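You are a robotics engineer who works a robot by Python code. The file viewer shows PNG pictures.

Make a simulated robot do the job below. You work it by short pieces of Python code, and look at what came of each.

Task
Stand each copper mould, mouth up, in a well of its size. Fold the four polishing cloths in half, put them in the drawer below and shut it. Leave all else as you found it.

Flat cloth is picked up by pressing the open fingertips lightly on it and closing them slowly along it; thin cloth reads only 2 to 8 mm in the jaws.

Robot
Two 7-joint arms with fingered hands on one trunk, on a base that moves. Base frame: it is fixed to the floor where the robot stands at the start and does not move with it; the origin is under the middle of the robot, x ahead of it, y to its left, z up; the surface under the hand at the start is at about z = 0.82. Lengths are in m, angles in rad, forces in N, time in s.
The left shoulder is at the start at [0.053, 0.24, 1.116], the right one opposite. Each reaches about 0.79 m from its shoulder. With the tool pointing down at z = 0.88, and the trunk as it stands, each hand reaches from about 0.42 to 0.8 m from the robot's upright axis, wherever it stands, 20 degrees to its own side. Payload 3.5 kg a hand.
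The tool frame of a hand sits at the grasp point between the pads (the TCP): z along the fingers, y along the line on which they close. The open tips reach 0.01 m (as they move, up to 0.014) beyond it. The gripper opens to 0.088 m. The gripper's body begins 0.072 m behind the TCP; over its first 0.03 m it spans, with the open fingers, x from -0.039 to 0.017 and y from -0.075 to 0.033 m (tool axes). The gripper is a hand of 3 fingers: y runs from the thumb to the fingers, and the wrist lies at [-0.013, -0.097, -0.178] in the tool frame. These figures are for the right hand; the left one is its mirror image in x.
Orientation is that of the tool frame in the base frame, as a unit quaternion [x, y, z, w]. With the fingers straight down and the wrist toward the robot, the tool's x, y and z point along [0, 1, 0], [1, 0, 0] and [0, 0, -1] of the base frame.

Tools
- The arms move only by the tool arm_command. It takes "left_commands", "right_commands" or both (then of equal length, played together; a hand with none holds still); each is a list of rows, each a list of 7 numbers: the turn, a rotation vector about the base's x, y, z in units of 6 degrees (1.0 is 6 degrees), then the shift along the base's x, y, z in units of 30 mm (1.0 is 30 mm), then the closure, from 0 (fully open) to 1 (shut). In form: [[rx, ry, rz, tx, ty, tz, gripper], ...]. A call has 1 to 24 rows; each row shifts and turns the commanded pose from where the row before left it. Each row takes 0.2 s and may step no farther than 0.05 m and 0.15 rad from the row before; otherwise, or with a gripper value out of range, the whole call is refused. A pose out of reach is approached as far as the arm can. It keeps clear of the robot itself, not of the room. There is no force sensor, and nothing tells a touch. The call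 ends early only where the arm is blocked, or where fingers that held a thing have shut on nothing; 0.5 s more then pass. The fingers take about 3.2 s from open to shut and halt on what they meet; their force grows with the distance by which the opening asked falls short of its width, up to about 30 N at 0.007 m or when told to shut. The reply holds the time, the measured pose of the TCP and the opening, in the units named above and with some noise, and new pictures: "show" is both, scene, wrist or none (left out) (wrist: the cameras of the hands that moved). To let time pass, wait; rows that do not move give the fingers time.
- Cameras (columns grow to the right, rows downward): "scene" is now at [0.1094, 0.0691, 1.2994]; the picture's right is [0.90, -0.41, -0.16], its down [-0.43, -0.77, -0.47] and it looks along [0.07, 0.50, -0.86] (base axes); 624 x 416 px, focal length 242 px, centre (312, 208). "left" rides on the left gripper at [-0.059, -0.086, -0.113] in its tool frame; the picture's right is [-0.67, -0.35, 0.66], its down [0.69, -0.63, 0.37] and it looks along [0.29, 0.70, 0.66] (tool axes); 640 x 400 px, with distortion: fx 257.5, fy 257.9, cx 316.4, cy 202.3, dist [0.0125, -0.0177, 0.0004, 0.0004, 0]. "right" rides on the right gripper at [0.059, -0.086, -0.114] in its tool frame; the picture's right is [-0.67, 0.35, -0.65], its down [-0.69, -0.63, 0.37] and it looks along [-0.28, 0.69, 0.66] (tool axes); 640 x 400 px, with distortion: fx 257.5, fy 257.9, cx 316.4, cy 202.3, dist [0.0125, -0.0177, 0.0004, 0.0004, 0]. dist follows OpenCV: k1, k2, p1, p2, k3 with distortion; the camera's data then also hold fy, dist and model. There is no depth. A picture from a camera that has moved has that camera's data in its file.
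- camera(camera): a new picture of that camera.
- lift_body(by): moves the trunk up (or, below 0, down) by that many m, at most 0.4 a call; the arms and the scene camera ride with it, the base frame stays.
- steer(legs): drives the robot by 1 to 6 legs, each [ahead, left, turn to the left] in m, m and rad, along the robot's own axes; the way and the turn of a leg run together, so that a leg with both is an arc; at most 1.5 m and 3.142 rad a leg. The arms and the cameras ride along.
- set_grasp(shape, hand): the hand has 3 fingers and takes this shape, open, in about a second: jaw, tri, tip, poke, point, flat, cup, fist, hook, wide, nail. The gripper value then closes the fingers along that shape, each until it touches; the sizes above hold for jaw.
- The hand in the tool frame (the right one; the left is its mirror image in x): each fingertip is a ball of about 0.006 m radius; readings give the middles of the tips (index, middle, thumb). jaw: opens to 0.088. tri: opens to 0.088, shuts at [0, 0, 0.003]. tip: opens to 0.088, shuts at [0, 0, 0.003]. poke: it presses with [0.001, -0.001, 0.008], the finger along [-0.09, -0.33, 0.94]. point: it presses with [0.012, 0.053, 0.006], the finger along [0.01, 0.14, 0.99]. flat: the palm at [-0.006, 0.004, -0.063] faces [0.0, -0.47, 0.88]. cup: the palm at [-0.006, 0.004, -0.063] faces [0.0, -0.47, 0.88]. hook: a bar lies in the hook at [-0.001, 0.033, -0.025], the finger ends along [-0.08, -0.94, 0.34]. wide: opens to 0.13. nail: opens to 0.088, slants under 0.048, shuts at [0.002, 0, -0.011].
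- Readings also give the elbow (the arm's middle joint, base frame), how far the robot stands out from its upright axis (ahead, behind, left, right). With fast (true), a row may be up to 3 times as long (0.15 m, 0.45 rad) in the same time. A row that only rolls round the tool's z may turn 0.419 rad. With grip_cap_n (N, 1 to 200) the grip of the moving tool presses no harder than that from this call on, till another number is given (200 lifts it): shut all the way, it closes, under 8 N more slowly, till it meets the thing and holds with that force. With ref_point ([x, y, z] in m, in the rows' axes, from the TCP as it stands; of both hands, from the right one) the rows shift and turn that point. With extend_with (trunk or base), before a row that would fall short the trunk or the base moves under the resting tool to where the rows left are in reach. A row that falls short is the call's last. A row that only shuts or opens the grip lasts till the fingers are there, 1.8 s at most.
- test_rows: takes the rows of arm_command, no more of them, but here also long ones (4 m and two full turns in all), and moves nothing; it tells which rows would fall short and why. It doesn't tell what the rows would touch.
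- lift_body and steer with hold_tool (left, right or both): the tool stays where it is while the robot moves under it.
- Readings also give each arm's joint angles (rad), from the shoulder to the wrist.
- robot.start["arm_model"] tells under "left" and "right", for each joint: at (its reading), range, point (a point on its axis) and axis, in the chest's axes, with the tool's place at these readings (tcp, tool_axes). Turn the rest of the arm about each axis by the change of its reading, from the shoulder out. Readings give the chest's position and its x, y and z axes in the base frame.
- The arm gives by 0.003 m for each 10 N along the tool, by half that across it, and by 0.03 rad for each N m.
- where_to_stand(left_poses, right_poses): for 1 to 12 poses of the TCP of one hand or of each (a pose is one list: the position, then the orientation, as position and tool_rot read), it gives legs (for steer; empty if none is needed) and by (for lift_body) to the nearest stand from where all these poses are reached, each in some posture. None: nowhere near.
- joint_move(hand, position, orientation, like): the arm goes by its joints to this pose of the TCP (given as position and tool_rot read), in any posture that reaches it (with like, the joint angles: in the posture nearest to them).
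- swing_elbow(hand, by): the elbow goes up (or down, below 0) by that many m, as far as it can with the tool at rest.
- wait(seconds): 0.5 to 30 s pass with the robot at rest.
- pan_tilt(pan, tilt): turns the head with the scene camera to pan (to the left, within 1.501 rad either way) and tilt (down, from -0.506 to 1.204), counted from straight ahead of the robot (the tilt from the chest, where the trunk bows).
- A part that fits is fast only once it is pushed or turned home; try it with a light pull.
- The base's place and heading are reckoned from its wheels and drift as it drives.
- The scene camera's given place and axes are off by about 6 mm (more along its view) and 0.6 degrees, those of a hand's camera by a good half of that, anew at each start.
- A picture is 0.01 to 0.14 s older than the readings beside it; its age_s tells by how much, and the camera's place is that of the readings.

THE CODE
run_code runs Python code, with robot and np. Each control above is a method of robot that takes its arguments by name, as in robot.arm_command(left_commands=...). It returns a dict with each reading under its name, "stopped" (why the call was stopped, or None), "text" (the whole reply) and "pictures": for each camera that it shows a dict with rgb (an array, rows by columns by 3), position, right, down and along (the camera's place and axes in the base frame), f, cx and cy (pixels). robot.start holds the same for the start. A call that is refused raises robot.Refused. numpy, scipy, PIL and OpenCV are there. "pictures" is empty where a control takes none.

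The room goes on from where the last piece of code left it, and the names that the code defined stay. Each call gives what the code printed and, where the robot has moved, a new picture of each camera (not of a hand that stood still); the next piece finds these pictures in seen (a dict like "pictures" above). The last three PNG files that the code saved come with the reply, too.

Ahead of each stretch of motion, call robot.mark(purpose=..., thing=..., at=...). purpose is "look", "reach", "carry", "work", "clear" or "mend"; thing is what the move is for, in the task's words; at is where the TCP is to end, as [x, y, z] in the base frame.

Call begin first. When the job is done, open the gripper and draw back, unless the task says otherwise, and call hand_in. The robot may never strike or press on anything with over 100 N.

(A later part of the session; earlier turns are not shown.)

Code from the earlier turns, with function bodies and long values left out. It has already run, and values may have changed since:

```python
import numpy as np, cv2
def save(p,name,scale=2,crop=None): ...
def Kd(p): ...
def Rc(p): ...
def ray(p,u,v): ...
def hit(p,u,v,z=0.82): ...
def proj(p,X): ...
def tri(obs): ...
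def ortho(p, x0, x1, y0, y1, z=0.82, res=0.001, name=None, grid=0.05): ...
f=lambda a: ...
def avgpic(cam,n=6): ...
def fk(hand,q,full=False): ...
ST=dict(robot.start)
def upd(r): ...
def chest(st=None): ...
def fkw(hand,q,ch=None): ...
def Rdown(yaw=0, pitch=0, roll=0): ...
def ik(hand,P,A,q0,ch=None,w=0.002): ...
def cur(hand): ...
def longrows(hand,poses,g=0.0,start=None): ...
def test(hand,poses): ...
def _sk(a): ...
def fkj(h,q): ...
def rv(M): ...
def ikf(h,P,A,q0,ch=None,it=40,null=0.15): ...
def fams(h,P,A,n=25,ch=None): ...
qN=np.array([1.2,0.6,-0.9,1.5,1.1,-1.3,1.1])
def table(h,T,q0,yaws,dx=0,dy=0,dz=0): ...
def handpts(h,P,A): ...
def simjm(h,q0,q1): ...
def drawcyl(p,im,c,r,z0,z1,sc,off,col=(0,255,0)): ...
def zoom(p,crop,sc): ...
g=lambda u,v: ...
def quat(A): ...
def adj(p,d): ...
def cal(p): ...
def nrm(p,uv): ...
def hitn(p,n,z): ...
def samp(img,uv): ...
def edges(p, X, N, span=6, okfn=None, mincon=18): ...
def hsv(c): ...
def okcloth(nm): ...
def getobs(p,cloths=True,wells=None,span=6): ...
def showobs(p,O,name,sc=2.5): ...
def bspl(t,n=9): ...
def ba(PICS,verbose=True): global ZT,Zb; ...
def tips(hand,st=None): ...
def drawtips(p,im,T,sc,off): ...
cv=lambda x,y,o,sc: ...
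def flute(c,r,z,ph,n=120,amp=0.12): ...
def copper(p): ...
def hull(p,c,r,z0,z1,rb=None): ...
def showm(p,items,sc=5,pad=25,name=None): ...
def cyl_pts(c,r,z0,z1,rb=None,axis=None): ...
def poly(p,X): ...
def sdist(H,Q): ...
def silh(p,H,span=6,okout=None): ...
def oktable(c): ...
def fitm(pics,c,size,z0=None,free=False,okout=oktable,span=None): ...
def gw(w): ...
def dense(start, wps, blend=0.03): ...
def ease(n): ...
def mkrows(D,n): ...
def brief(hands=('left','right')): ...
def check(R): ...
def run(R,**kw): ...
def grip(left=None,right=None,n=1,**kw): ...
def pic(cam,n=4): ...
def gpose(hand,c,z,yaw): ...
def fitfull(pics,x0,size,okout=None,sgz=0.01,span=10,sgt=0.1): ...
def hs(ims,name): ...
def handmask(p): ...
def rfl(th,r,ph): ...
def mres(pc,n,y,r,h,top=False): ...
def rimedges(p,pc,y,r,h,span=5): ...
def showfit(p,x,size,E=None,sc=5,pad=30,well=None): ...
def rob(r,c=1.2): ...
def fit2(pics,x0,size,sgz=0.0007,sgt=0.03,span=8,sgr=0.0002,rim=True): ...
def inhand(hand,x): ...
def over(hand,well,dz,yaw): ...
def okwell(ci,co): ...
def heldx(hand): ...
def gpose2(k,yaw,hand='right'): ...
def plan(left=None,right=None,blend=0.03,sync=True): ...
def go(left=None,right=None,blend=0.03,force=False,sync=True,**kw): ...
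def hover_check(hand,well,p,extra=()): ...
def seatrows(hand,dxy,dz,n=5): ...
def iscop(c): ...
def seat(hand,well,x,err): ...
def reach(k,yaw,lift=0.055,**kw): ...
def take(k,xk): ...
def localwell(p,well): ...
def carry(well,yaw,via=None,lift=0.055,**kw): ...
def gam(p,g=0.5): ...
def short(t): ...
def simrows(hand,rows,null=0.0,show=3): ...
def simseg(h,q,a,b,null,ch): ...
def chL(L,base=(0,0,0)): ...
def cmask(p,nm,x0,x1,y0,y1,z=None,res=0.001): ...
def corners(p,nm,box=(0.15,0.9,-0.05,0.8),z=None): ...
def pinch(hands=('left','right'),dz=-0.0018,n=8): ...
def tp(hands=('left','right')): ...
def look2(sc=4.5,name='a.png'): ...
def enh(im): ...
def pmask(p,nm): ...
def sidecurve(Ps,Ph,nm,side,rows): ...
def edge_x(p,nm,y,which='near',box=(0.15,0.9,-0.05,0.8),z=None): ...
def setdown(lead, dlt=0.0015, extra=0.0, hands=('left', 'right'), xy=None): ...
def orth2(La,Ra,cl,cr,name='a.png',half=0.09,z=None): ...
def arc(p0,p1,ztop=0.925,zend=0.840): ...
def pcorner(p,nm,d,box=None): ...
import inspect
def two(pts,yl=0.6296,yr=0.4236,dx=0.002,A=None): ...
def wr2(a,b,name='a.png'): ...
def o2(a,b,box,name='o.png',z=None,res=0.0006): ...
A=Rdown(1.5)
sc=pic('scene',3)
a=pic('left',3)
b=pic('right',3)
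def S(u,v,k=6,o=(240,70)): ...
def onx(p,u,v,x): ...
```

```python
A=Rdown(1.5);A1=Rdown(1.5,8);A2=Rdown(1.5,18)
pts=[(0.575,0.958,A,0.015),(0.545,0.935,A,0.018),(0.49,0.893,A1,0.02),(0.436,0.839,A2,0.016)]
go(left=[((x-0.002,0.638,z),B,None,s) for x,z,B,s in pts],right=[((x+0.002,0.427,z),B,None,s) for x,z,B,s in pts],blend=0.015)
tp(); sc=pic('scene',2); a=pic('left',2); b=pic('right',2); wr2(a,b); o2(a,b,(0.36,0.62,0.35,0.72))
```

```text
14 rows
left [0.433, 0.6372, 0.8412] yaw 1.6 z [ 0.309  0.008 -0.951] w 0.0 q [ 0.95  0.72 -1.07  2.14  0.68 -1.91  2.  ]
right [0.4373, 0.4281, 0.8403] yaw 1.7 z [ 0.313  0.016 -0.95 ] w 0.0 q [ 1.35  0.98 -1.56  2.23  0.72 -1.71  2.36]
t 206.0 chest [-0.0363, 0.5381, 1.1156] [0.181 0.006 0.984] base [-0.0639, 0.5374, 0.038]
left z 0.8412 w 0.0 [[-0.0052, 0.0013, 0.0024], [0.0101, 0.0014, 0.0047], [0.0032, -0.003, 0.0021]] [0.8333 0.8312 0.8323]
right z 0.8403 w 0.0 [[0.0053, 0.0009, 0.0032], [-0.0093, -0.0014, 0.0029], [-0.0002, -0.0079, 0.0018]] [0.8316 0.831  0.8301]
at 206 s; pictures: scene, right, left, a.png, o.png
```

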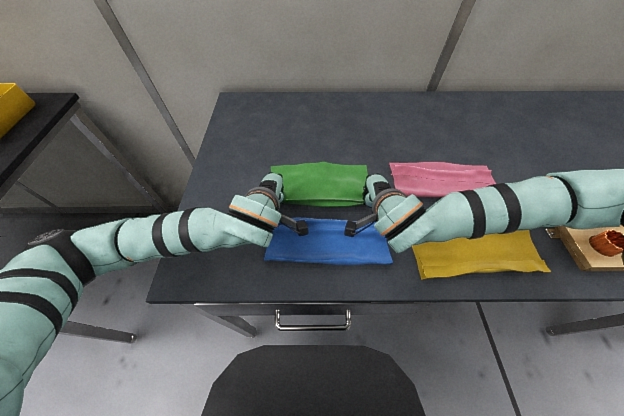

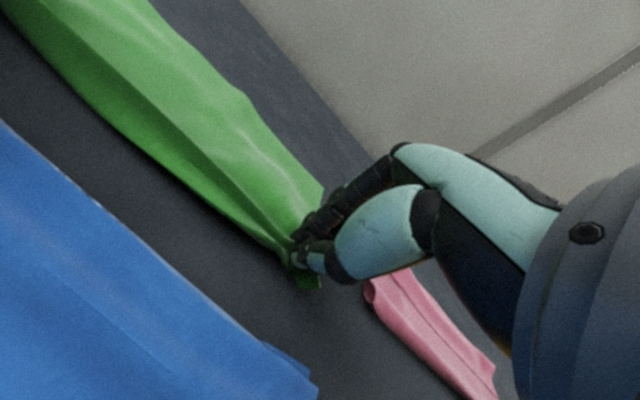

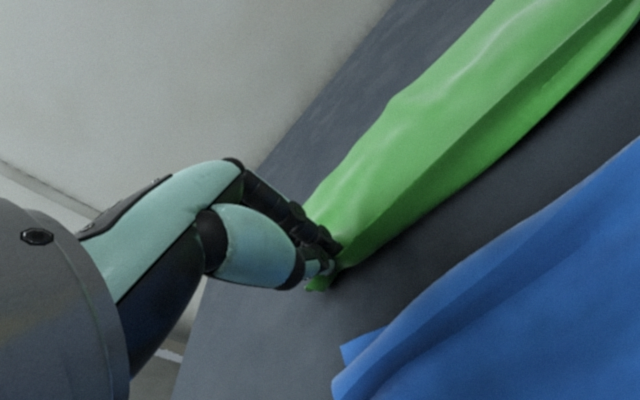

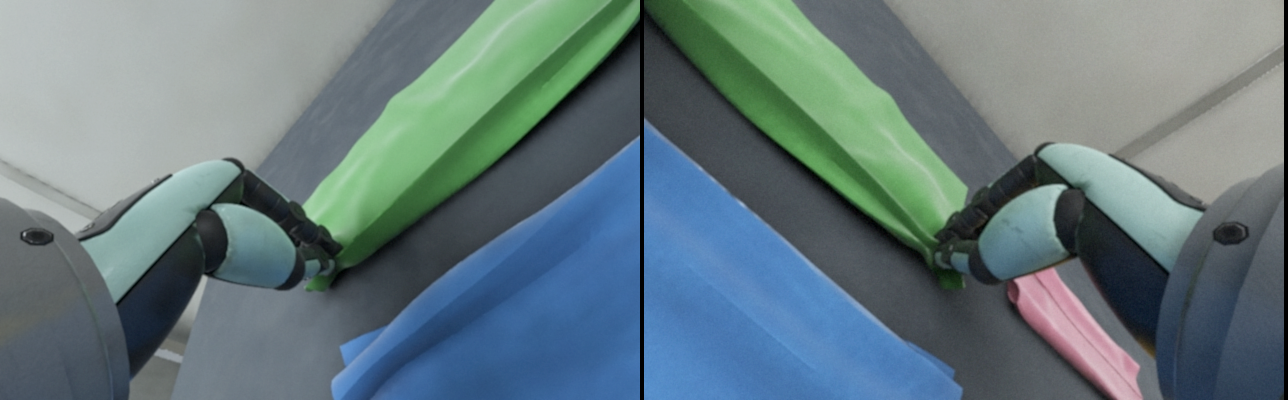

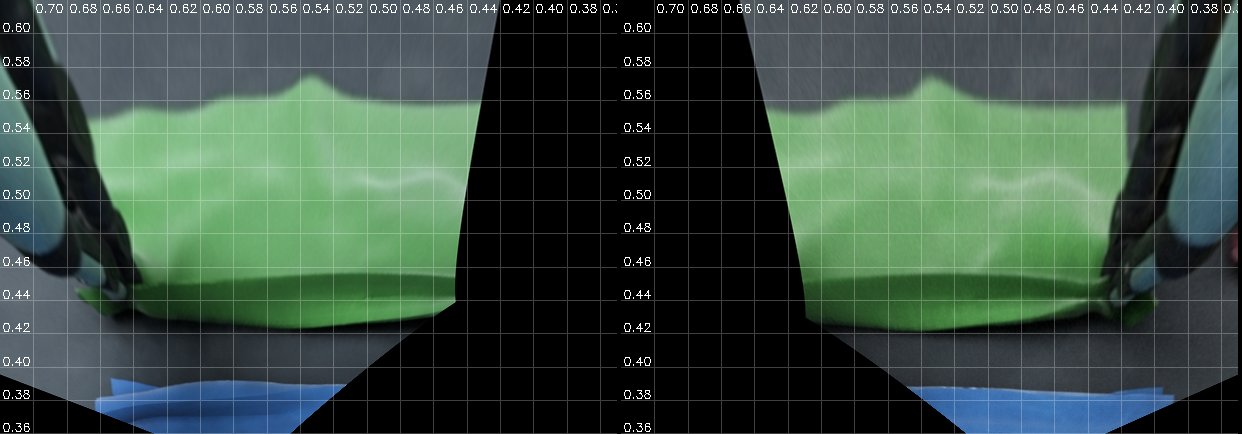

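```python
robot.mark(purpose='clear',thing='polishing cloth',at=[0.42,0.535,0.92])
grip(gw(0.045),gw(0.045))
go(left=[((0.428,0.638,0.862),None,None,0.02),((0.42,0.645,0.92),Rdown(1.5),None,0.03)],right=[((0.432,0.427,0.862),None,None,0.02),((0.42,0.425,0.92),Rdown(1.5),None,0.03)],blend=0.015)
sc=pic('scene',3); a=pic('left',3); b=pic('right',3); wr2(a,b); o2(a,b,(0.36,0.62,0.35,0.72)); save(sc,'s.png',2)
```

```text
left width 0.0449 [[-0.0045, 0.0277, 0.0035], [0.0093, 0.0284, 0.0023], [0.0001, -0.0288, 0.0031]]
right width 0.0449 [[0.0055, 0.0282, 0.0034], [-0.0088, 0.0282, 0.0034], [0.0001, -0.0289, 0.0015]]
5 rows
left [0.4204, 0.6451, 0.9196] yaw 1.5 z [ 0.007 -0.004 -1.   ] w 0.0449 q [ 1.14  0.75 -0.82  2.15  1.45 -2.22  2.06]
right [0.4211, 0.4251, 0.9191] yaw 1.5 z [ 0.004 -0.001 -1.   ] w 0.0449 q [ 1.61  1.1  -1.42  2.24  1.38 -1.64  2.12]
t 209.3 chest [-0.0355, 0.5382, 1.1156] [0.182 0.006 0.983] base [-0.0639, 0.5374, 0.038]
at 209 s; pictures: scene, right, left, a.png, o.png, s.png
```

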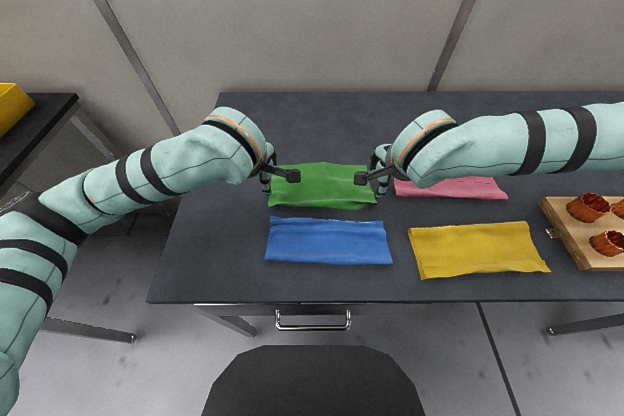

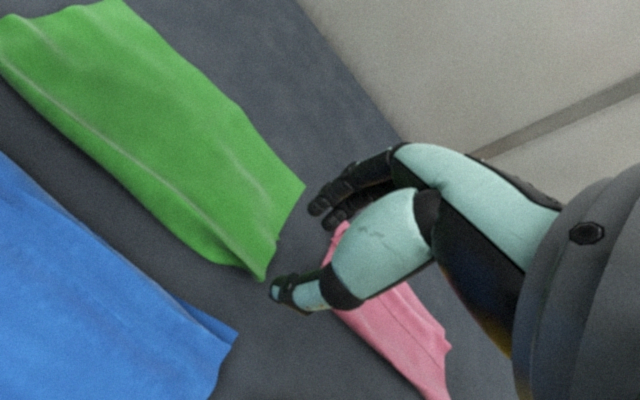

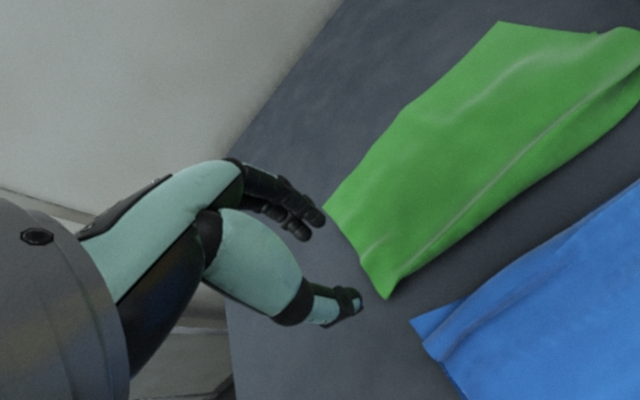

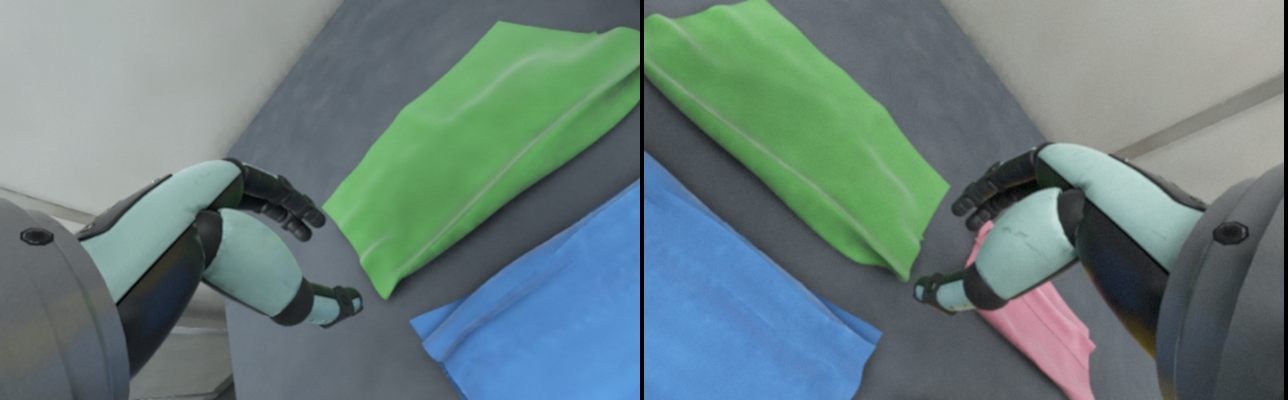

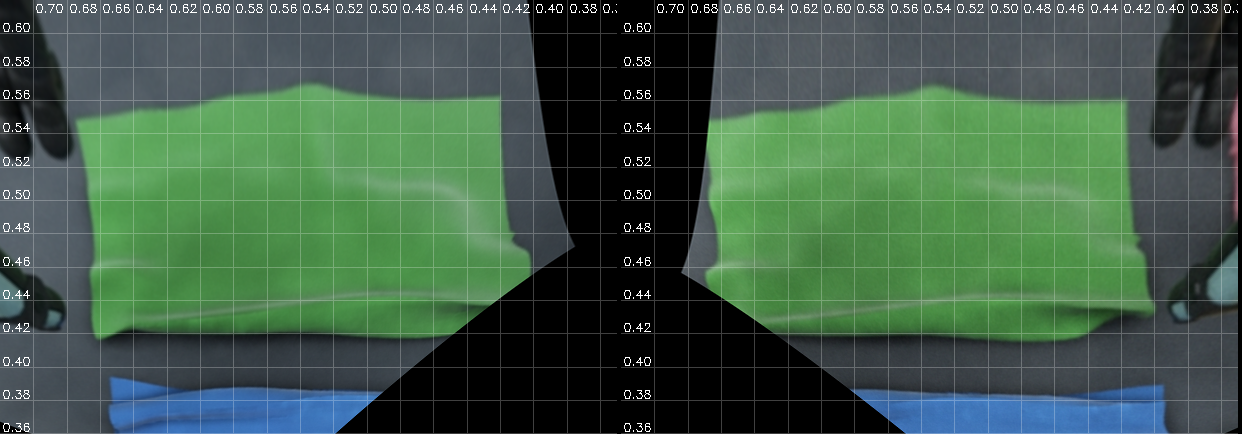

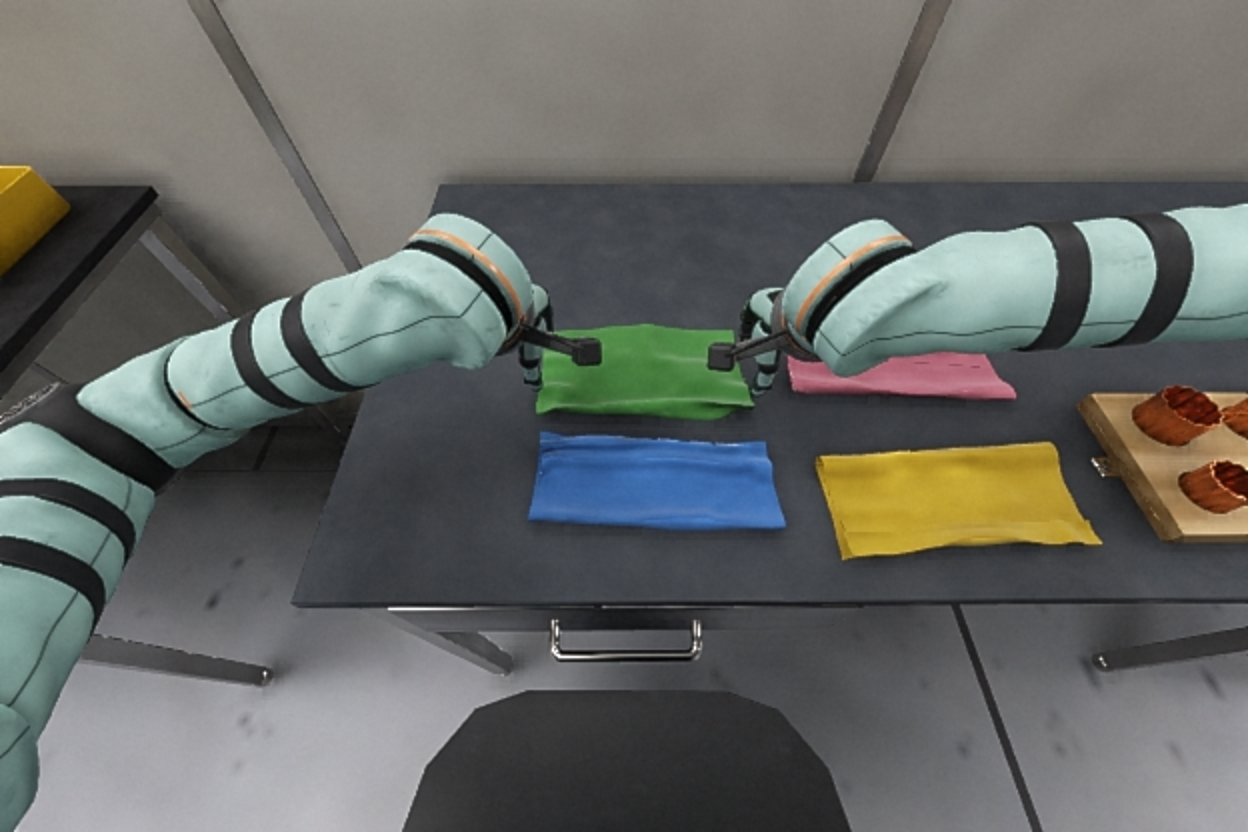

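```python
H1=pic('scene',6); save(H1,'s.png',6,crop=(180,280,440,360))
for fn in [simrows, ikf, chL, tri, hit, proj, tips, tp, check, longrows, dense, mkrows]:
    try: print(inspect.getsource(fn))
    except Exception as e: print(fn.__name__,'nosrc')
print(qN)
print([ (j['range']) for j in robot.start['arm_model']['left']['joints']] if 'joints' in robot.start['arm_model']['left'] else robot.start['arm_model']['left'])
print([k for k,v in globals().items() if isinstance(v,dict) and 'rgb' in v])
```

```text
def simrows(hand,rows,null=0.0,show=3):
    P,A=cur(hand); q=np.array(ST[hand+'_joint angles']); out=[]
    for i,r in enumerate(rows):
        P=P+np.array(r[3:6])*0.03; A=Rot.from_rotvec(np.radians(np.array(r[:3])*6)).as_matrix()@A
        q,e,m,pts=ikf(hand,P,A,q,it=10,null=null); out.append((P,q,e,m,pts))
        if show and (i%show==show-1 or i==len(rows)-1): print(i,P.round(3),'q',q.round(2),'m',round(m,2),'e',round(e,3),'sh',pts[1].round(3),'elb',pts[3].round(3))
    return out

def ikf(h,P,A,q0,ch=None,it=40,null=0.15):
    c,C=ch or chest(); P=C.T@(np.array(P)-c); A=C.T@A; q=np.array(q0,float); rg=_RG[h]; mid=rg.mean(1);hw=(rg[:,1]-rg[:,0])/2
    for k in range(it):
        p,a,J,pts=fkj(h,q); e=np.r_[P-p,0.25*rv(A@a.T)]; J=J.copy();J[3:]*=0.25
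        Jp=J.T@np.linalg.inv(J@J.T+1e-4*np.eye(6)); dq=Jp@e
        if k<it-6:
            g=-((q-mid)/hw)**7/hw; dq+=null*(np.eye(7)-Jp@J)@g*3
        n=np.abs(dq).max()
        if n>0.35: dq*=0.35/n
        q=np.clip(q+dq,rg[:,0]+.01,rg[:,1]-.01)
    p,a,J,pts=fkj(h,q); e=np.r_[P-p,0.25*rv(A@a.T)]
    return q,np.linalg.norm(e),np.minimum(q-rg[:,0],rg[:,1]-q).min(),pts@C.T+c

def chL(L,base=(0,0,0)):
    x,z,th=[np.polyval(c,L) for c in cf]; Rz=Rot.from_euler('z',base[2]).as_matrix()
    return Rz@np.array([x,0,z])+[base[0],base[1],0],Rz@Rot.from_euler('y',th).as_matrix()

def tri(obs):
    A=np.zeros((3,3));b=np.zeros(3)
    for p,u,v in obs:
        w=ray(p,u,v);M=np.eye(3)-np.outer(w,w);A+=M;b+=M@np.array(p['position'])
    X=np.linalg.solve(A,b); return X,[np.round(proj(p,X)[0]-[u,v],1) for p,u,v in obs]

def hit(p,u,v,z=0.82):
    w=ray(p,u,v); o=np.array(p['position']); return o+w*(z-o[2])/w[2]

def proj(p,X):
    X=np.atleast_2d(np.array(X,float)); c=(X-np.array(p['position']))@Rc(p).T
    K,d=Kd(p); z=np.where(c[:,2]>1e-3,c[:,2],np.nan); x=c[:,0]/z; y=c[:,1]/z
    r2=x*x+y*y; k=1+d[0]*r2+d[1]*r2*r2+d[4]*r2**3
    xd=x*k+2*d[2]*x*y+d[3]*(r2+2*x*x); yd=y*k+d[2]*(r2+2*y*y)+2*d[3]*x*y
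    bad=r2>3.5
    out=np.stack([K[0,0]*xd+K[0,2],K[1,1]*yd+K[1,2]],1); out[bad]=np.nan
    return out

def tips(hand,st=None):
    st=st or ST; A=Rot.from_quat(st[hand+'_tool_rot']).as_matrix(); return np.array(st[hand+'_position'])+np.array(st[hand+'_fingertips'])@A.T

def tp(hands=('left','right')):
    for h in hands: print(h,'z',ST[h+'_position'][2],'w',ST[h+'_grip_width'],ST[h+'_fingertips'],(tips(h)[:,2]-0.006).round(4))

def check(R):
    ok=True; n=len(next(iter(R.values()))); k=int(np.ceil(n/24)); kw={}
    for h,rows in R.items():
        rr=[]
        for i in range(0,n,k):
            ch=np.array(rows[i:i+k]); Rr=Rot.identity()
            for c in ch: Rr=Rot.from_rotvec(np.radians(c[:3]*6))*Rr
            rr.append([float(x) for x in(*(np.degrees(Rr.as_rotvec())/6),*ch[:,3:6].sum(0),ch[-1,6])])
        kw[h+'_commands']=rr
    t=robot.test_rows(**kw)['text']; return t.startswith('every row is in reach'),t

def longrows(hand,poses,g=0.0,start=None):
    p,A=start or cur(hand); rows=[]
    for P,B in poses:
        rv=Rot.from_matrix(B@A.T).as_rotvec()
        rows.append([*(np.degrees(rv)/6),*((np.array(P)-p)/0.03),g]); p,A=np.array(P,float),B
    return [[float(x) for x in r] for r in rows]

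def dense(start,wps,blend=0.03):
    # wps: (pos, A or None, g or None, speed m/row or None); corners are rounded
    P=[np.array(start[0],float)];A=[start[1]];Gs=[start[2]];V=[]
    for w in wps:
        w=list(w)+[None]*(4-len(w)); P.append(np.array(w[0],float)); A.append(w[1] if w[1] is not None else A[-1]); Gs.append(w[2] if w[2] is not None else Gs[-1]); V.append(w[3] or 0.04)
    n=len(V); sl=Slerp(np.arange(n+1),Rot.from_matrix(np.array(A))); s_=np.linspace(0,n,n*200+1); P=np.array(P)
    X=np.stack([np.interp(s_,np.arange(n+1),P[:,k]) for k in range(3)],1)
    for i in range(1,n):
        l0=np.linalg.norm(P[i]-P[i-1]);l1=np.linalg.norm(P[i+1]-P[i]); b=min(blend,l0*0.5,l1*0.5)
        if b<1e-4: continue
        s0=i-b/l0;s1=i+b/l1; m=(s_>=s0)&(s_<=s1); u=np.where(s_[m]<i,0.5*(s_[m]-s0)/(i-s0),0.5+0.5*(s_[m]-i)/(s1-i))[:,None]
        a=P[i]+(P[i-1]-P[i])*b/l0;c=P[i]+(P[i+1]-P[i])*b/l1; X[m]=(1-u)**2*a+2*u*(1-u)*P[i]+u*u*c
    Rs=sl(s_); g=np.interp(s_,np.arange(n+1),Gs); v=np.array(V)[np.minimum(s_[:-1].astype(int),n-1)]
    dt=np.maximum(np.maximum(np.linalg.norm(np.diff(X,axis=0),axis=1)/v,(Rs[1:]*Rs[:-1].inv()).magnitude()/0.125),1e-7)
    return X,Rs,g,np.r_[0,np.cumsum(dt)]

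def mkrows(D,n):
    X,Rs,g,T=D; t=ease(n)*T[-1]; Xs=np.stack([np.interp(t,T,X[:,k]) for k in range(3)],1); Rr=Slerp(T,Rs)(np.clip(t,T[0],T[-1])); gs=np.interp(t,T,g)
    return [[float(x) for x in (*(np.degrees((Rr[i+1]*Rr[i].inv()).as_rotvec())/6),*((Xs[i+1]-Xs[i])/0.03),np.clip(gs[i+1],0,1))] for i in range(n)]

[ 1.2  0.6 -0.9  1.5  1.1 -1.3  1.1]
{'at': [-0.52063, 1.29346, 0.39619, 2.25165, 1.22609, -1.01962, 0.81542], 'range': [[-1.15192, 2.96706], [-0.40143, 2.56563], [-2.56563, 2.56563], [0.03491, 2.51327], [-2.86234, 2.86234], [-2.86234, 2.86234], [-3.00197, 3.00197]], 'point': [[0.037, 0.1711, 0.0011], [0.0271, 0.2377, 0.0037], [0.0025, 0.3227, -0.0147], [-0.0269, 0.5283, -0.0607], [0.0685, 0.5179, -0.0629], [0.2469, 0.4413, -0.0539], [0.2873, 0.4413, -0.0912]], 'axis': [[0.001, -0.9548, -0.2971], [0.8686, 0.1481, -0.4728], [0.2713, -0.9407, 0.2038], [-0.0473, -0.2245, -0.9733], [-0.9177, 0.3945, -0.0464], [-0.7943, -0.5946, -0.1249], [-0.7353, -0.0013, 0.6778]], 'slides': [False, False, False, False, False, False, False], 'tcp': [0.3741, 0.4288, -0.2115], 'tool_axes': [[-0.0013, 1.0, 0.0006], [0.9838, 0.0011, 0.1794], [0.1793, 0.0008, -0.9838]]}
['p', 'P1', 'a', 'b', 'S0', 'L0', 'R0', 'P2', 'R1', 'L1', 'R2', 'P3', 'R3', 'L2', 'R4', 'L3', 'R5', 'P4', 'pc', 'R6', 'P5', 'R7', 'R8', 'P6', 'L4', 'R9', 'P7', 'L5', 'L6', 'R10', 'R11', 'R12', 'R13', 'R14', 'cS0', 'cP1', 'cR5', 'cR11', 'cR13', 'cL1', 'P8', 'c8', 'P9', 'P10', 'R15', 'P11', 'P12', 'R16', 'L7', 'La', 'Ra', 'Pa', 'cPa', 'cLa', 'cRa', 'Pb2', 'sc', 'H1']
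at 209 s; pictures: s.png
```

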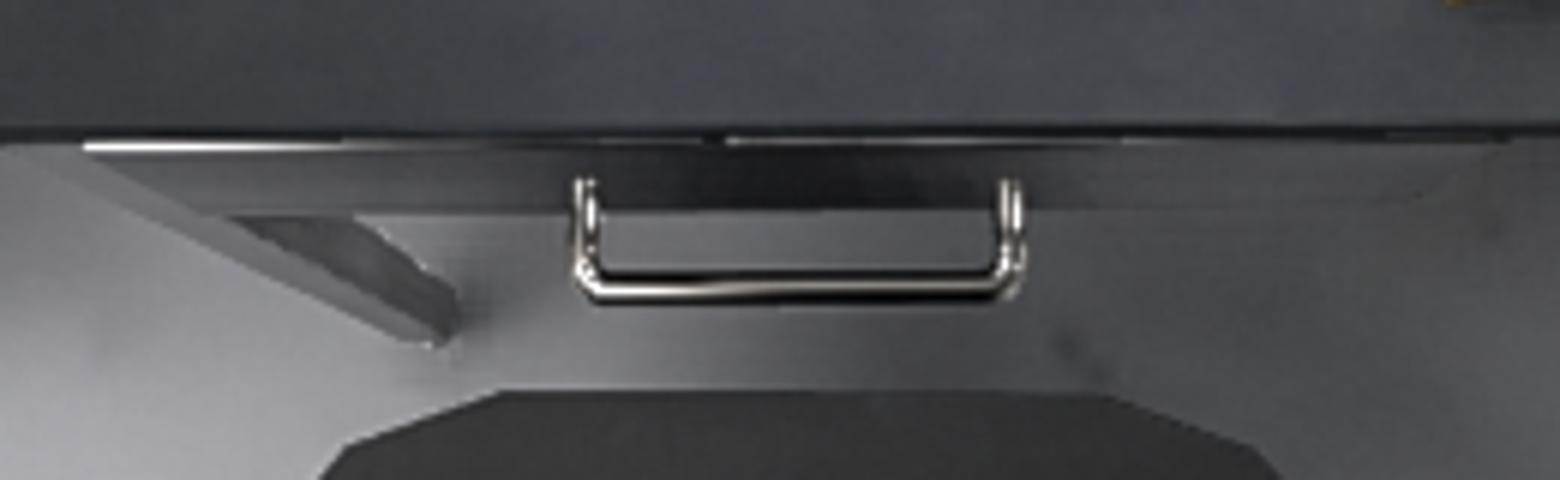

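```python
def sweep(h,poses,ch,q0):
    q=np.array(q0,float); out=[]
    for i,(P,A) in enumerate(poses):
        q,e,m,pts=ikf(h,P,A,q,ch,it=40 if i==0 else 15,null=0.15 if i==0 else 0.05); out.append((q.copy(),e,m,pts))
    return out
for base in [(-0.30,0.21,0.035),(-0.34,0.21,0.035),(-0.40,0.25,0.035),(-0.45,0.3,0.035)]:
  for L in (0,0.05):
    for pit in (0,15,25,35,45):
        poses=[((x,0.533,0.73),Rdown(2,pit)) for x in np.linspace(0.17,-0.11,8)]
        o=sweep('left',poses,chL(L,base),ST['left_joint angles'])
        print(base,L,pit,'e',np.round([r[1] for r in o],3).max(),'m',round(min(r[2] for r in o),2),'q0',o[0][0].round(2),'q1',o[-1][0].round(2),'elb',(o[-1][3][3]-np.r_[base[:2],0]).round(2))
```

```text
(-0.3, 0.21, 0.035) 0 0 e 0.008 m 0.01 q0 [ 0.45  1.11 -0.68  1.93  0.79 -1.12  1.27] q1 [-0.63  1.35 -0.43  2.5  -0.07 -0.98  1.72] elb [-0.05  0.52  1.07]
(-0.3, 0.21, 0.035) 0 15 e 0.0 m 0.09 q0 [ 0.33  1.13 -0.71  1.99  0.26 -0.93  1.53] q1 [-0.73  1.24 -0.5   2.43 -0.7  -0.91  2.03] elb [-0.09  0.51  1.06]
(-0.3, 0.21, 0.035) 0 25 e 0.0 m 0.18 q0 [ 0.24  1.09 -0.71  1.98 -0.12 -0.87  1.74] q1 [-0.74  1.18 -0.56  2.33 -1.07 -0.95  2.29] elb [-0.1   0.49  1.05]
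(-0.3, 0.21, 0.035) 0 35 e 0.0 m 0.29 q0 [ 0.17  1.03 -0.7   1.93 -0.52 -0.83  1.97] q1 [-0.7   1.12 -0.65  2.21 -1.34 -1.09  2.54] elb [-0.11  0.49  1.03]
(-0.3, 0.21, 0.035) 0 45 e 0.0 m 0.25 q0 [ 0.12  0.95 -0.7   1.84 -0.92 -0.86  2.25] q1 [-0.64  1.06 -0.73  2.08 -1.5  -1.27  2.75] elb [-0.11  0.48  1.01]
(-0.3, 0.21, 0.035) 0.05 0 e 0.0 m 0.19 q0 [ 0.47  1.   -0.82  1.71  0.68 -0.96  1.23] q1 [-0.46  1.24 -0.63  2.33 -0.09 -0.93  1.68] elb [-0.06  0.51  1.07]
(-0.3, 0.21, 0.035) 0.05 15 e 0.0 m 0.28 q0 [ 0.34  1.   -0.83  1.76  0.12 -0.8   1.54] q1 [-0.59  1.12 -0.62  2.23 -0.71 -0.83  1.98] elb [-0.1   0.49  1.06]
(-0.3, 0.21, 0.035) 0.05 25 e 0.0 m 0.38 q0 [ 0.25  0.95 -0.79  1.73 -0.29 -0.74  1.78] q1 [-0.63  1.04 -0.63  2.13 -1.12 -0.85  2.27] elb [-0.12  0.48  1.05]
(-0.3, 0.21, 0.035) 0.05 35 e 0.0 m 0.43 q0 [ 0.17  0.87 -0.74  1.67 -0.74 -0.7   2.05] q1 [-0.61  0.99 -0.69  2.01 -1.41 -0.99  2.57] elb [-0.12  0.47  1.04]
(-0.3, 0.21, 0.035) 0.05 45 e 0.0 m 0.19 q0 [ 0.13  0.8  -0.74  1.57 -1.15 -0.77  2.41] q1 [-0.55  0.94 -0.77  1.87 -1.56 -1.21  2.81] elb [-0.12  0.46  1.02]
(-0.34, 0.21, 0.035) 0 0 e 0.0 m 0.03 q0 [ 0.55  1.04 -0.69  1.78  0.85 -1.1   1.18] q1 [-0.46  1.33 -0.45  2.49  0.13 -1.03  1.64] elb [-0.03  0.53  1.05]
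(-0.34, 0.21, 0.035) 0 15 e 0.0 m 0.1 q0 [ 0.43  1.07 -0.72  1.86  0.34 -0.9   1.44] q1 [-0.6   1.21 -0.47  2.42 -0.49 -0.9   1.87] elb [-0.07  0.51  1.04]
(-0.34, 0.21, 0.035) 0 25 e 0.0 m 0.18 q0 [ 0.35  1.03 -0.72  1.86 -0.05 -0.82  1.65] q1 [-0.65  1.12 -0.5   2.33 -0.9  -0.86  2.11] elb [-0.09  0.49  1.02]
(-0.34, 0.21, 0.035) 0 35 e 0.0 m 0.29 q0 [ 0.26  0.97 -0.69  1.82 -0.46 -0.77  1.88] q1 [-0.65  1.06 -0.55  2.22 -1.26 -0.94  2.4 ] elb [-0.1   0.48  1.01]
(-0.34, 0.21, 0.035) 0 45 e 0.0 m 0.35 q0 [ 0.2   0.88 -0.66  1.74 -0.9  -0.76  2.18] q1 [-0.6   1.01 -0.63  2.1  -1.48 -1.11  2.65] elb [-0.1   0.47  0.99]
(-0.34, 0.21, 0.035) 0.05 0 e 0.0 m 0.22 q0 [ 0.56  0.93 -0.83  1.55  0.75 -0.93  1.12] q1 [-0.32  1.22 -0.63  2.29  0.08 -0.96  1.59] elb [-0.03  0.51  1.06]
(-0.34, 0.21, 0.035) 0.05 15 e 0.0 m 0.3 q0 [ 0.44  0.94 -0.83  1.62  0.2  -0.75  1.45] q1 [-0.49  1.09 -0.59  2.22 -0.53 -0.81  1.84] elb [-0.08  0.49  1.04]
(-0.34, 0.21, 0.035) 0.05 25 e 0.0 m 0.39 q0 [ 0.35  0.89 -0.78  1.61 -0.23 -0.68  1.69] q1 [-0.56  0.99 -0.57  2.13 -0.98 -0.76  2.1 ] elb [-0.11  0.47  1.03]
(-0.34, 0.21, 0.035) 0.05 35 e 0.0 m 0.5 q0 [ 0.25  0.8  -0.71  1.55 -0.71 -0.62  1.97] q1 [-0.57  0.93 -0.6   2.01 -1.37 -0.84  2.44] elb [-0.12  0.46  1.02]
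(-0.34, 0.21, 0.035) 0.05 45 e 0.0 m 0.28 q0 [ 0.22  0.73 -0.69  1.45 -1.19 -0.68  2.39] q1 [-0.51  0.9  -0.69  1.88 -1.55 -1.07  2.73] elb [-0.11  0.45  1.  ]
(-0.4, 0.25, 0.035) 0 0 e 0.0 m 0.06 q0 [ 0.74  0.87 -0.75  1.56  0.86 -1.15  1.14] q1 [-0.07  1.2  -0.63  2.45  0.38 -1.29  1.61] elb [0.03 0.52 0.99]
(-0.4, 0.25, 0.035) 0 15 e 0.0 m 0.1 q0 [ 0.63  0.91 -0.79  1.67  0.4  -0.95  1.38] q1 [-0.24  1.13 -0.65  2.42 -0.18 -1.12  1.74] elb [-0.01  0.5   0.98]
(-0.4, 0.25, 0.035) 0 25 e 0.0 m 0.16 q0 [ 0.55  0.89 -0.8   1.68  0.04 -0.86  1.58] q1 [-0.32  1.07 -0.67  2.35 -0.57 -1.03  1.9 ] elb [-0.04  0.49  0.97]
(-0.4, 0.25, 0.035) 0 35 e 0.0 m 0.26 q0 [ 0.47  0.84 -0.77  1.65 -0.36 -0.8   1.8 ] q1 [-0.38  1.   -0.68  2.25 -0.96 -1.    2.12] elb [-0.06  0.48  0.96]
(-0.4, 0.25, 0.035) 0 45 e 0.0 m 0.38 q0 [ 0.41  0.77 -0.74  1.58 -0.79 -0.77  2.08] q1 [-0.39  0.93 -0.71  2.13 -1.28 -1.05  2.37] elb [-0.07  0.46  0.95]
(-0.4, 0.25, 0.035) 0.05 0 e 0.0 m 0.27 q0 [ 0.74  0.76 -0.87  1.3   0.78 -0.94  1.06] q1 [-0.03  1.1  -0.77  2.24  0.28 -1.16  1.57] elb [0.02 0.5  1.01]
(-0.4, 0.25, 0.035) 0.05 15 e 0.0 m 0.32 q0 [ 0.63  0.78 -0.9   1.41  0.26 -0.76  1.39] q1 [-0.2   1.02 -0.74  2.2  -0.27 -1.    1.73] elb [-0.02  0.48  1.  ]
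(-0.4, 0.25, 0.035) 0.05 25 e 0.0 m 0.39 q0 [ 0.54  0.75 -0.85  1.41 -0.16 -0.69  1.63] q1 [-0.29  0.94 -0.72  2.13 -0.67 -0.91  1.91] elb [-0.05  0.47  0.99]
(-0.4, 0.25, 0.035) 0.05 35 e 0.0 m 0.49 q0 [ 0.45  0.68 -0.78  1.36 -0.63 -0.63  1.91] q1 [-0.35  0.86 -0.69  2.02 -1.09 -0.87  2.16] elb [-0.07  0.45  0.98]
(-0.4, 0.25, 0.035) 0.05 45 e 0.0 m 0.53 q0 [ 0.4   0.6  -0.74  1.26 -1.13 -0.66  2.32] q1 [-0.36  0.79 -0.71  1.89 -1.43 -0.96  2.48] elb [-0.08  0.43  0.96]
(-0.45, 0.3, 0.035) 0 0 e 0.0 m 0.14 q0 [ 0.9   0.69 -0.81  1.33  0.85 -1.15  1.12] q1 [ 0.22  1.02 -0.78  2.37  0.53 -1.52  1.65] elb [0.09 0.48 0.94]
(-0.45, 0.3, 0.035) 0 15 e 0.0 m 0.15 q0 [ 0.8   0.74 -0.86  1.47  0.42 -0.97  1.37] q1 [ 0.05  0.98 -0.8   2.36  0.01 -1.34  1.7 ] elb [0.05 0.48 0.93]
(-0.45, 0.3, 0.035) 0 25 e 0.0 m 0.2 q0 [ 0.73  0.73 -0.87  1.49  0.07 -0.89  1.56] q1 [-0.04  0.94 -0.83  2.31 -0.36 -1.23  1.8 ] elb [0.02 0.47 0.92]
(-0.45, 0.3, 0.035) 0 35 e 0.0 m 0.29 q0 [ 0.65  0.69 -0.85  1.47 -0.31 -0.83  1.78] q1 [-0.11  0.89 -0.84  2.23 -0.72 -1.14  1.95] elb [-0.    0.46  0.91]
(-0.45, 0.3, 0.035) 0 45 e 0.0 m 0.4 q0 [ 0.59  0.63 -0.82  1.4  -0.73 -0.81  2.06] q1 [-0.16  0.82 -0.83  2.11 -1.07 -1.11  2.16] elb [-0.02  0.44  0.9 ]
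(-0.45, 0.3, 0.035) 0.05 0 e 0.0 m 0.36 q0 [ 0.9   0.56 -0.92  1.02  0.8  -0.9   1.01] q1 [ 0.21  0.94 -0.87  2.15  0.4  -1.34  1.6 ] elb [0.08 0.47 0.97]
(-0.45, 0.3, 0.035) 0.05 15 e 0.0 m 0.38 q0 [ 0.79  0.61 -0.96  1.17  0.28 -0.75  1.38] q1 [ 0.04  0.89 -0.86  2.14 -0.11 -1.18  1.7 ] elb [0.03 0.46 0.96]
(-0.45, 0.3, 0.035) 0.05 25 e 0.0 m 0.43 q0 [ 0.71  0.59 -0.92  1.19 -0.13 -0.69  1.63] q1 [-0.05  0.84 -0.85  2.08 -0.48 -1.07  1.82] elb [0.01 0.45 0.95]
(-0.45, 0.3, 0.035) 0.05 35 e 0.0 m 0.53 q0 [ 0.62  0.53 -0.85  1.15 -0.61 -0.64  1.93] q1 [-0.14  0.76 -0.82  1.99 -0.87 -0.98  2.  ] elb [-0.02  0.43  0.94]
(-0.45, 0.3, 0.035) 0.05 45 e 0.0 m 0.65 q0 [ 0.58  0.46 -0.82  1.04 -1.1  -0.69  2.34] q1 [-0.19  0.68 -0.79  1.86 -1.26 -0.97  2.26] elb [-0.04  0.41  0.93]
at 209 s; pictures: none, as the robot has not moved
```

```python
def drive(x,y,th):
    bx,by,bt=ST['robot x, y, heading']; d=np.array([x-bx,y-by]); c,s=np.cos(bt),np.sin(bt)
    r=upd(robot.steer(legs=[[float(c*d[0]+s*d[1]),float(-s*d[0]+c*d[1]),float(th-bt)]])); print('stopped',r['stopped']); brief(); return r
robot.mark(purpose='reach',thing='drawer',at=[0.17,0.533,0.73])
drive(-0.295,0.205,0.036)
H2=pic('scene',6); a=pic('left',4); save(H2,'s.png',2); save(gam(a,0.8),'a.png',2)
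```

```text
stopped None
left [0.191, 0.3142, 0.9201] yaw 1.7 z [ 0.003  0.    -1.   ] w 0.0449 q [ 1.14  0.75 -0.83  2.15  1.46 -2.22  2.07]
right [0.1929, 0.0936, 0.9189] yaw 1.7 z [ 0.001 -0.004 -1.   ] w 0.0449 q [ 1.62  1.1  -1.43  2.24  1.39 -1.64  2.12]
t 212.3 chest [-0.2643, 0.2049, 1.1156] [0.181 0.006 0.983] base [-0.29, 0.2027, 0.036]
at 212 s; pictures: scene, right, left, s.png, a.png
```

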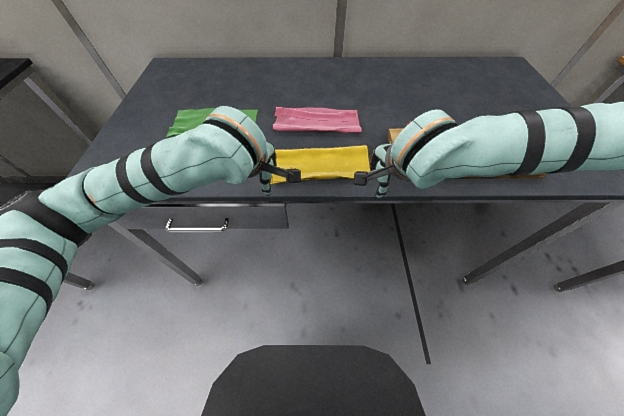

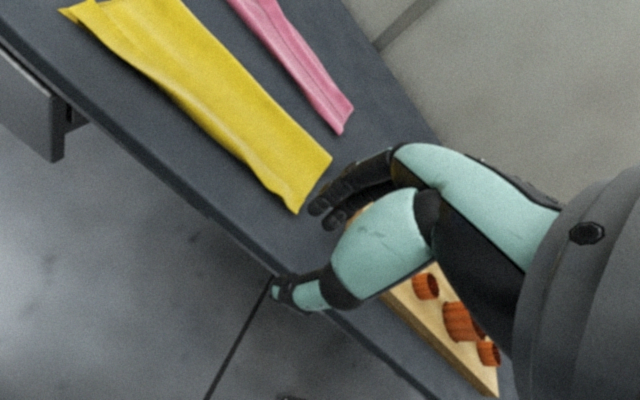

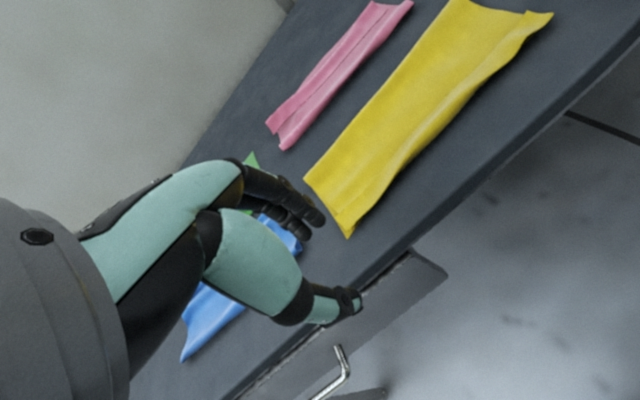

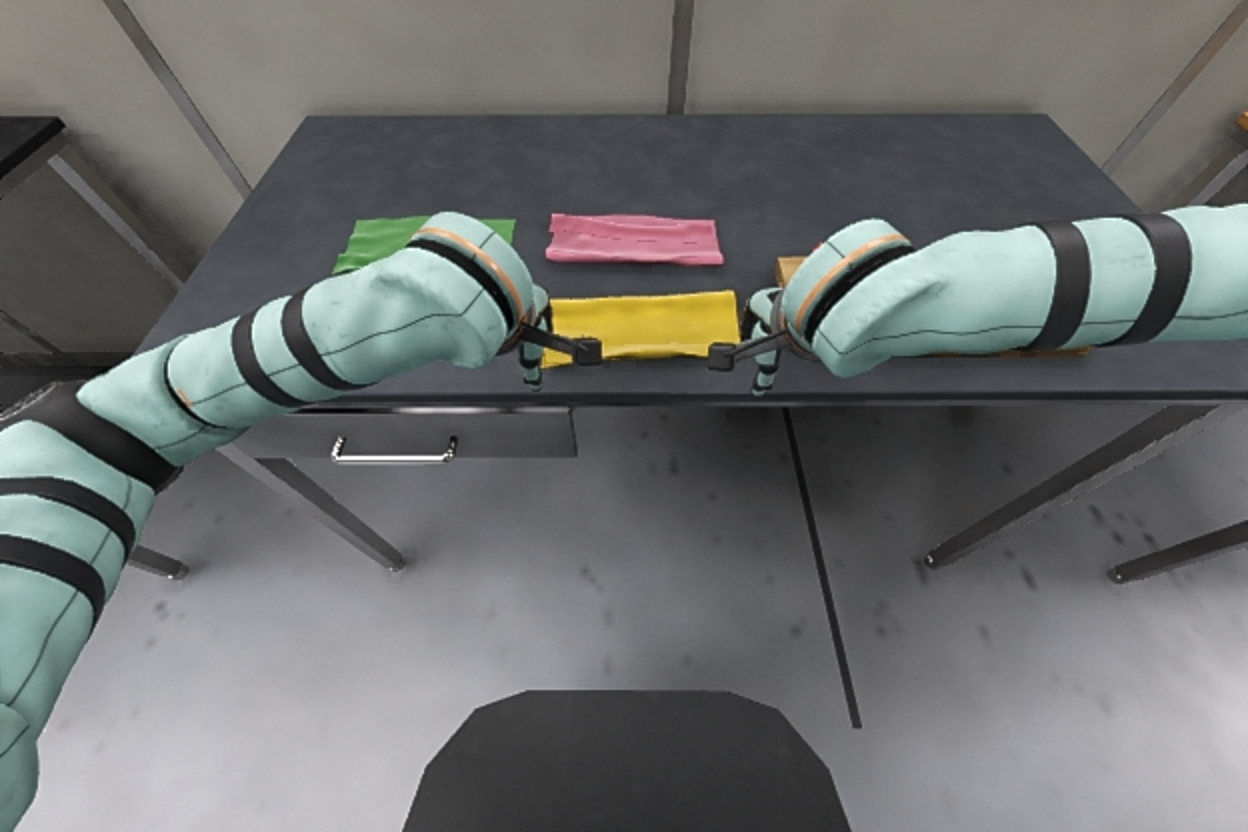

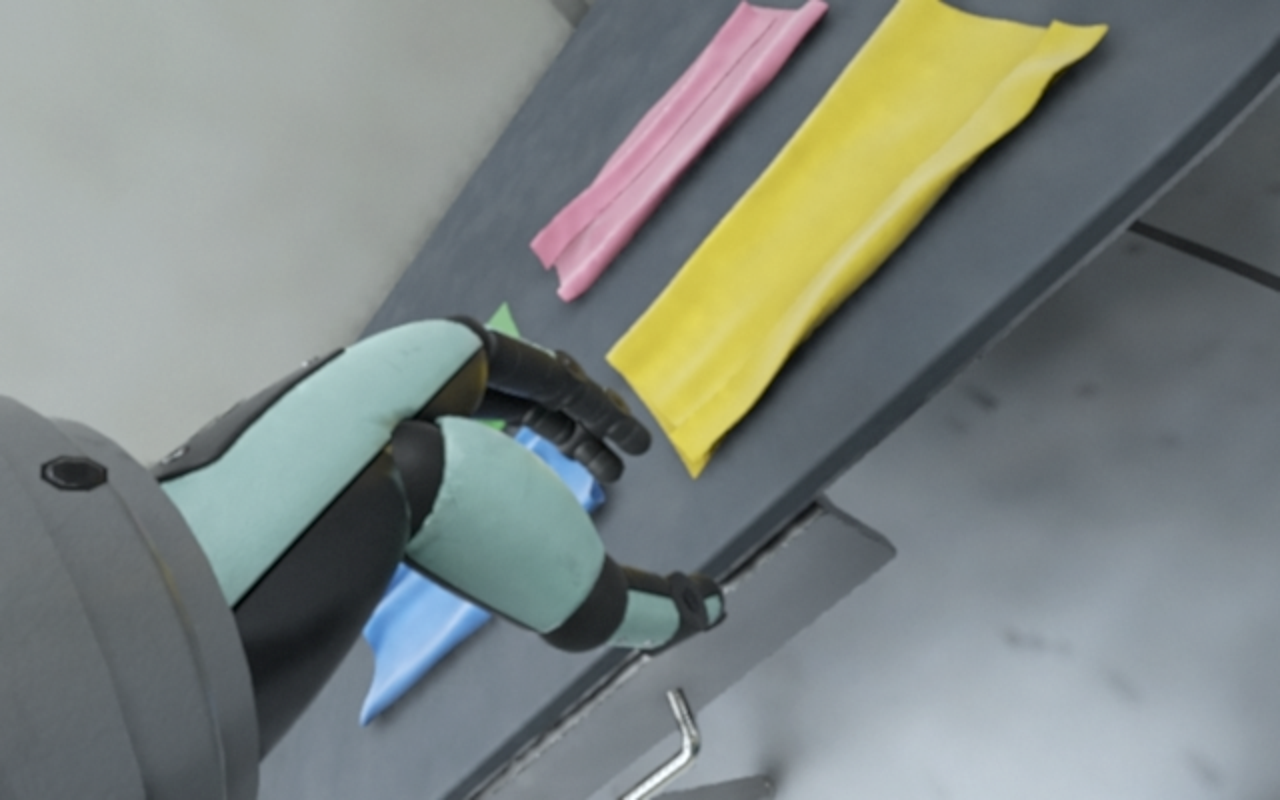

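```python
HL=a; HR=pic('right',4)
save(H2,'s.png',8,crop=(130,190,310,245)); save(gam(HL,0.8),'a.png',6,crop=(290,240,470,400)); save(gam(HR,0.7),'b.png',6,crop=(0,40,130,180))
```

```text
at 212 s; pictures: s.png, a.png, b.png
```

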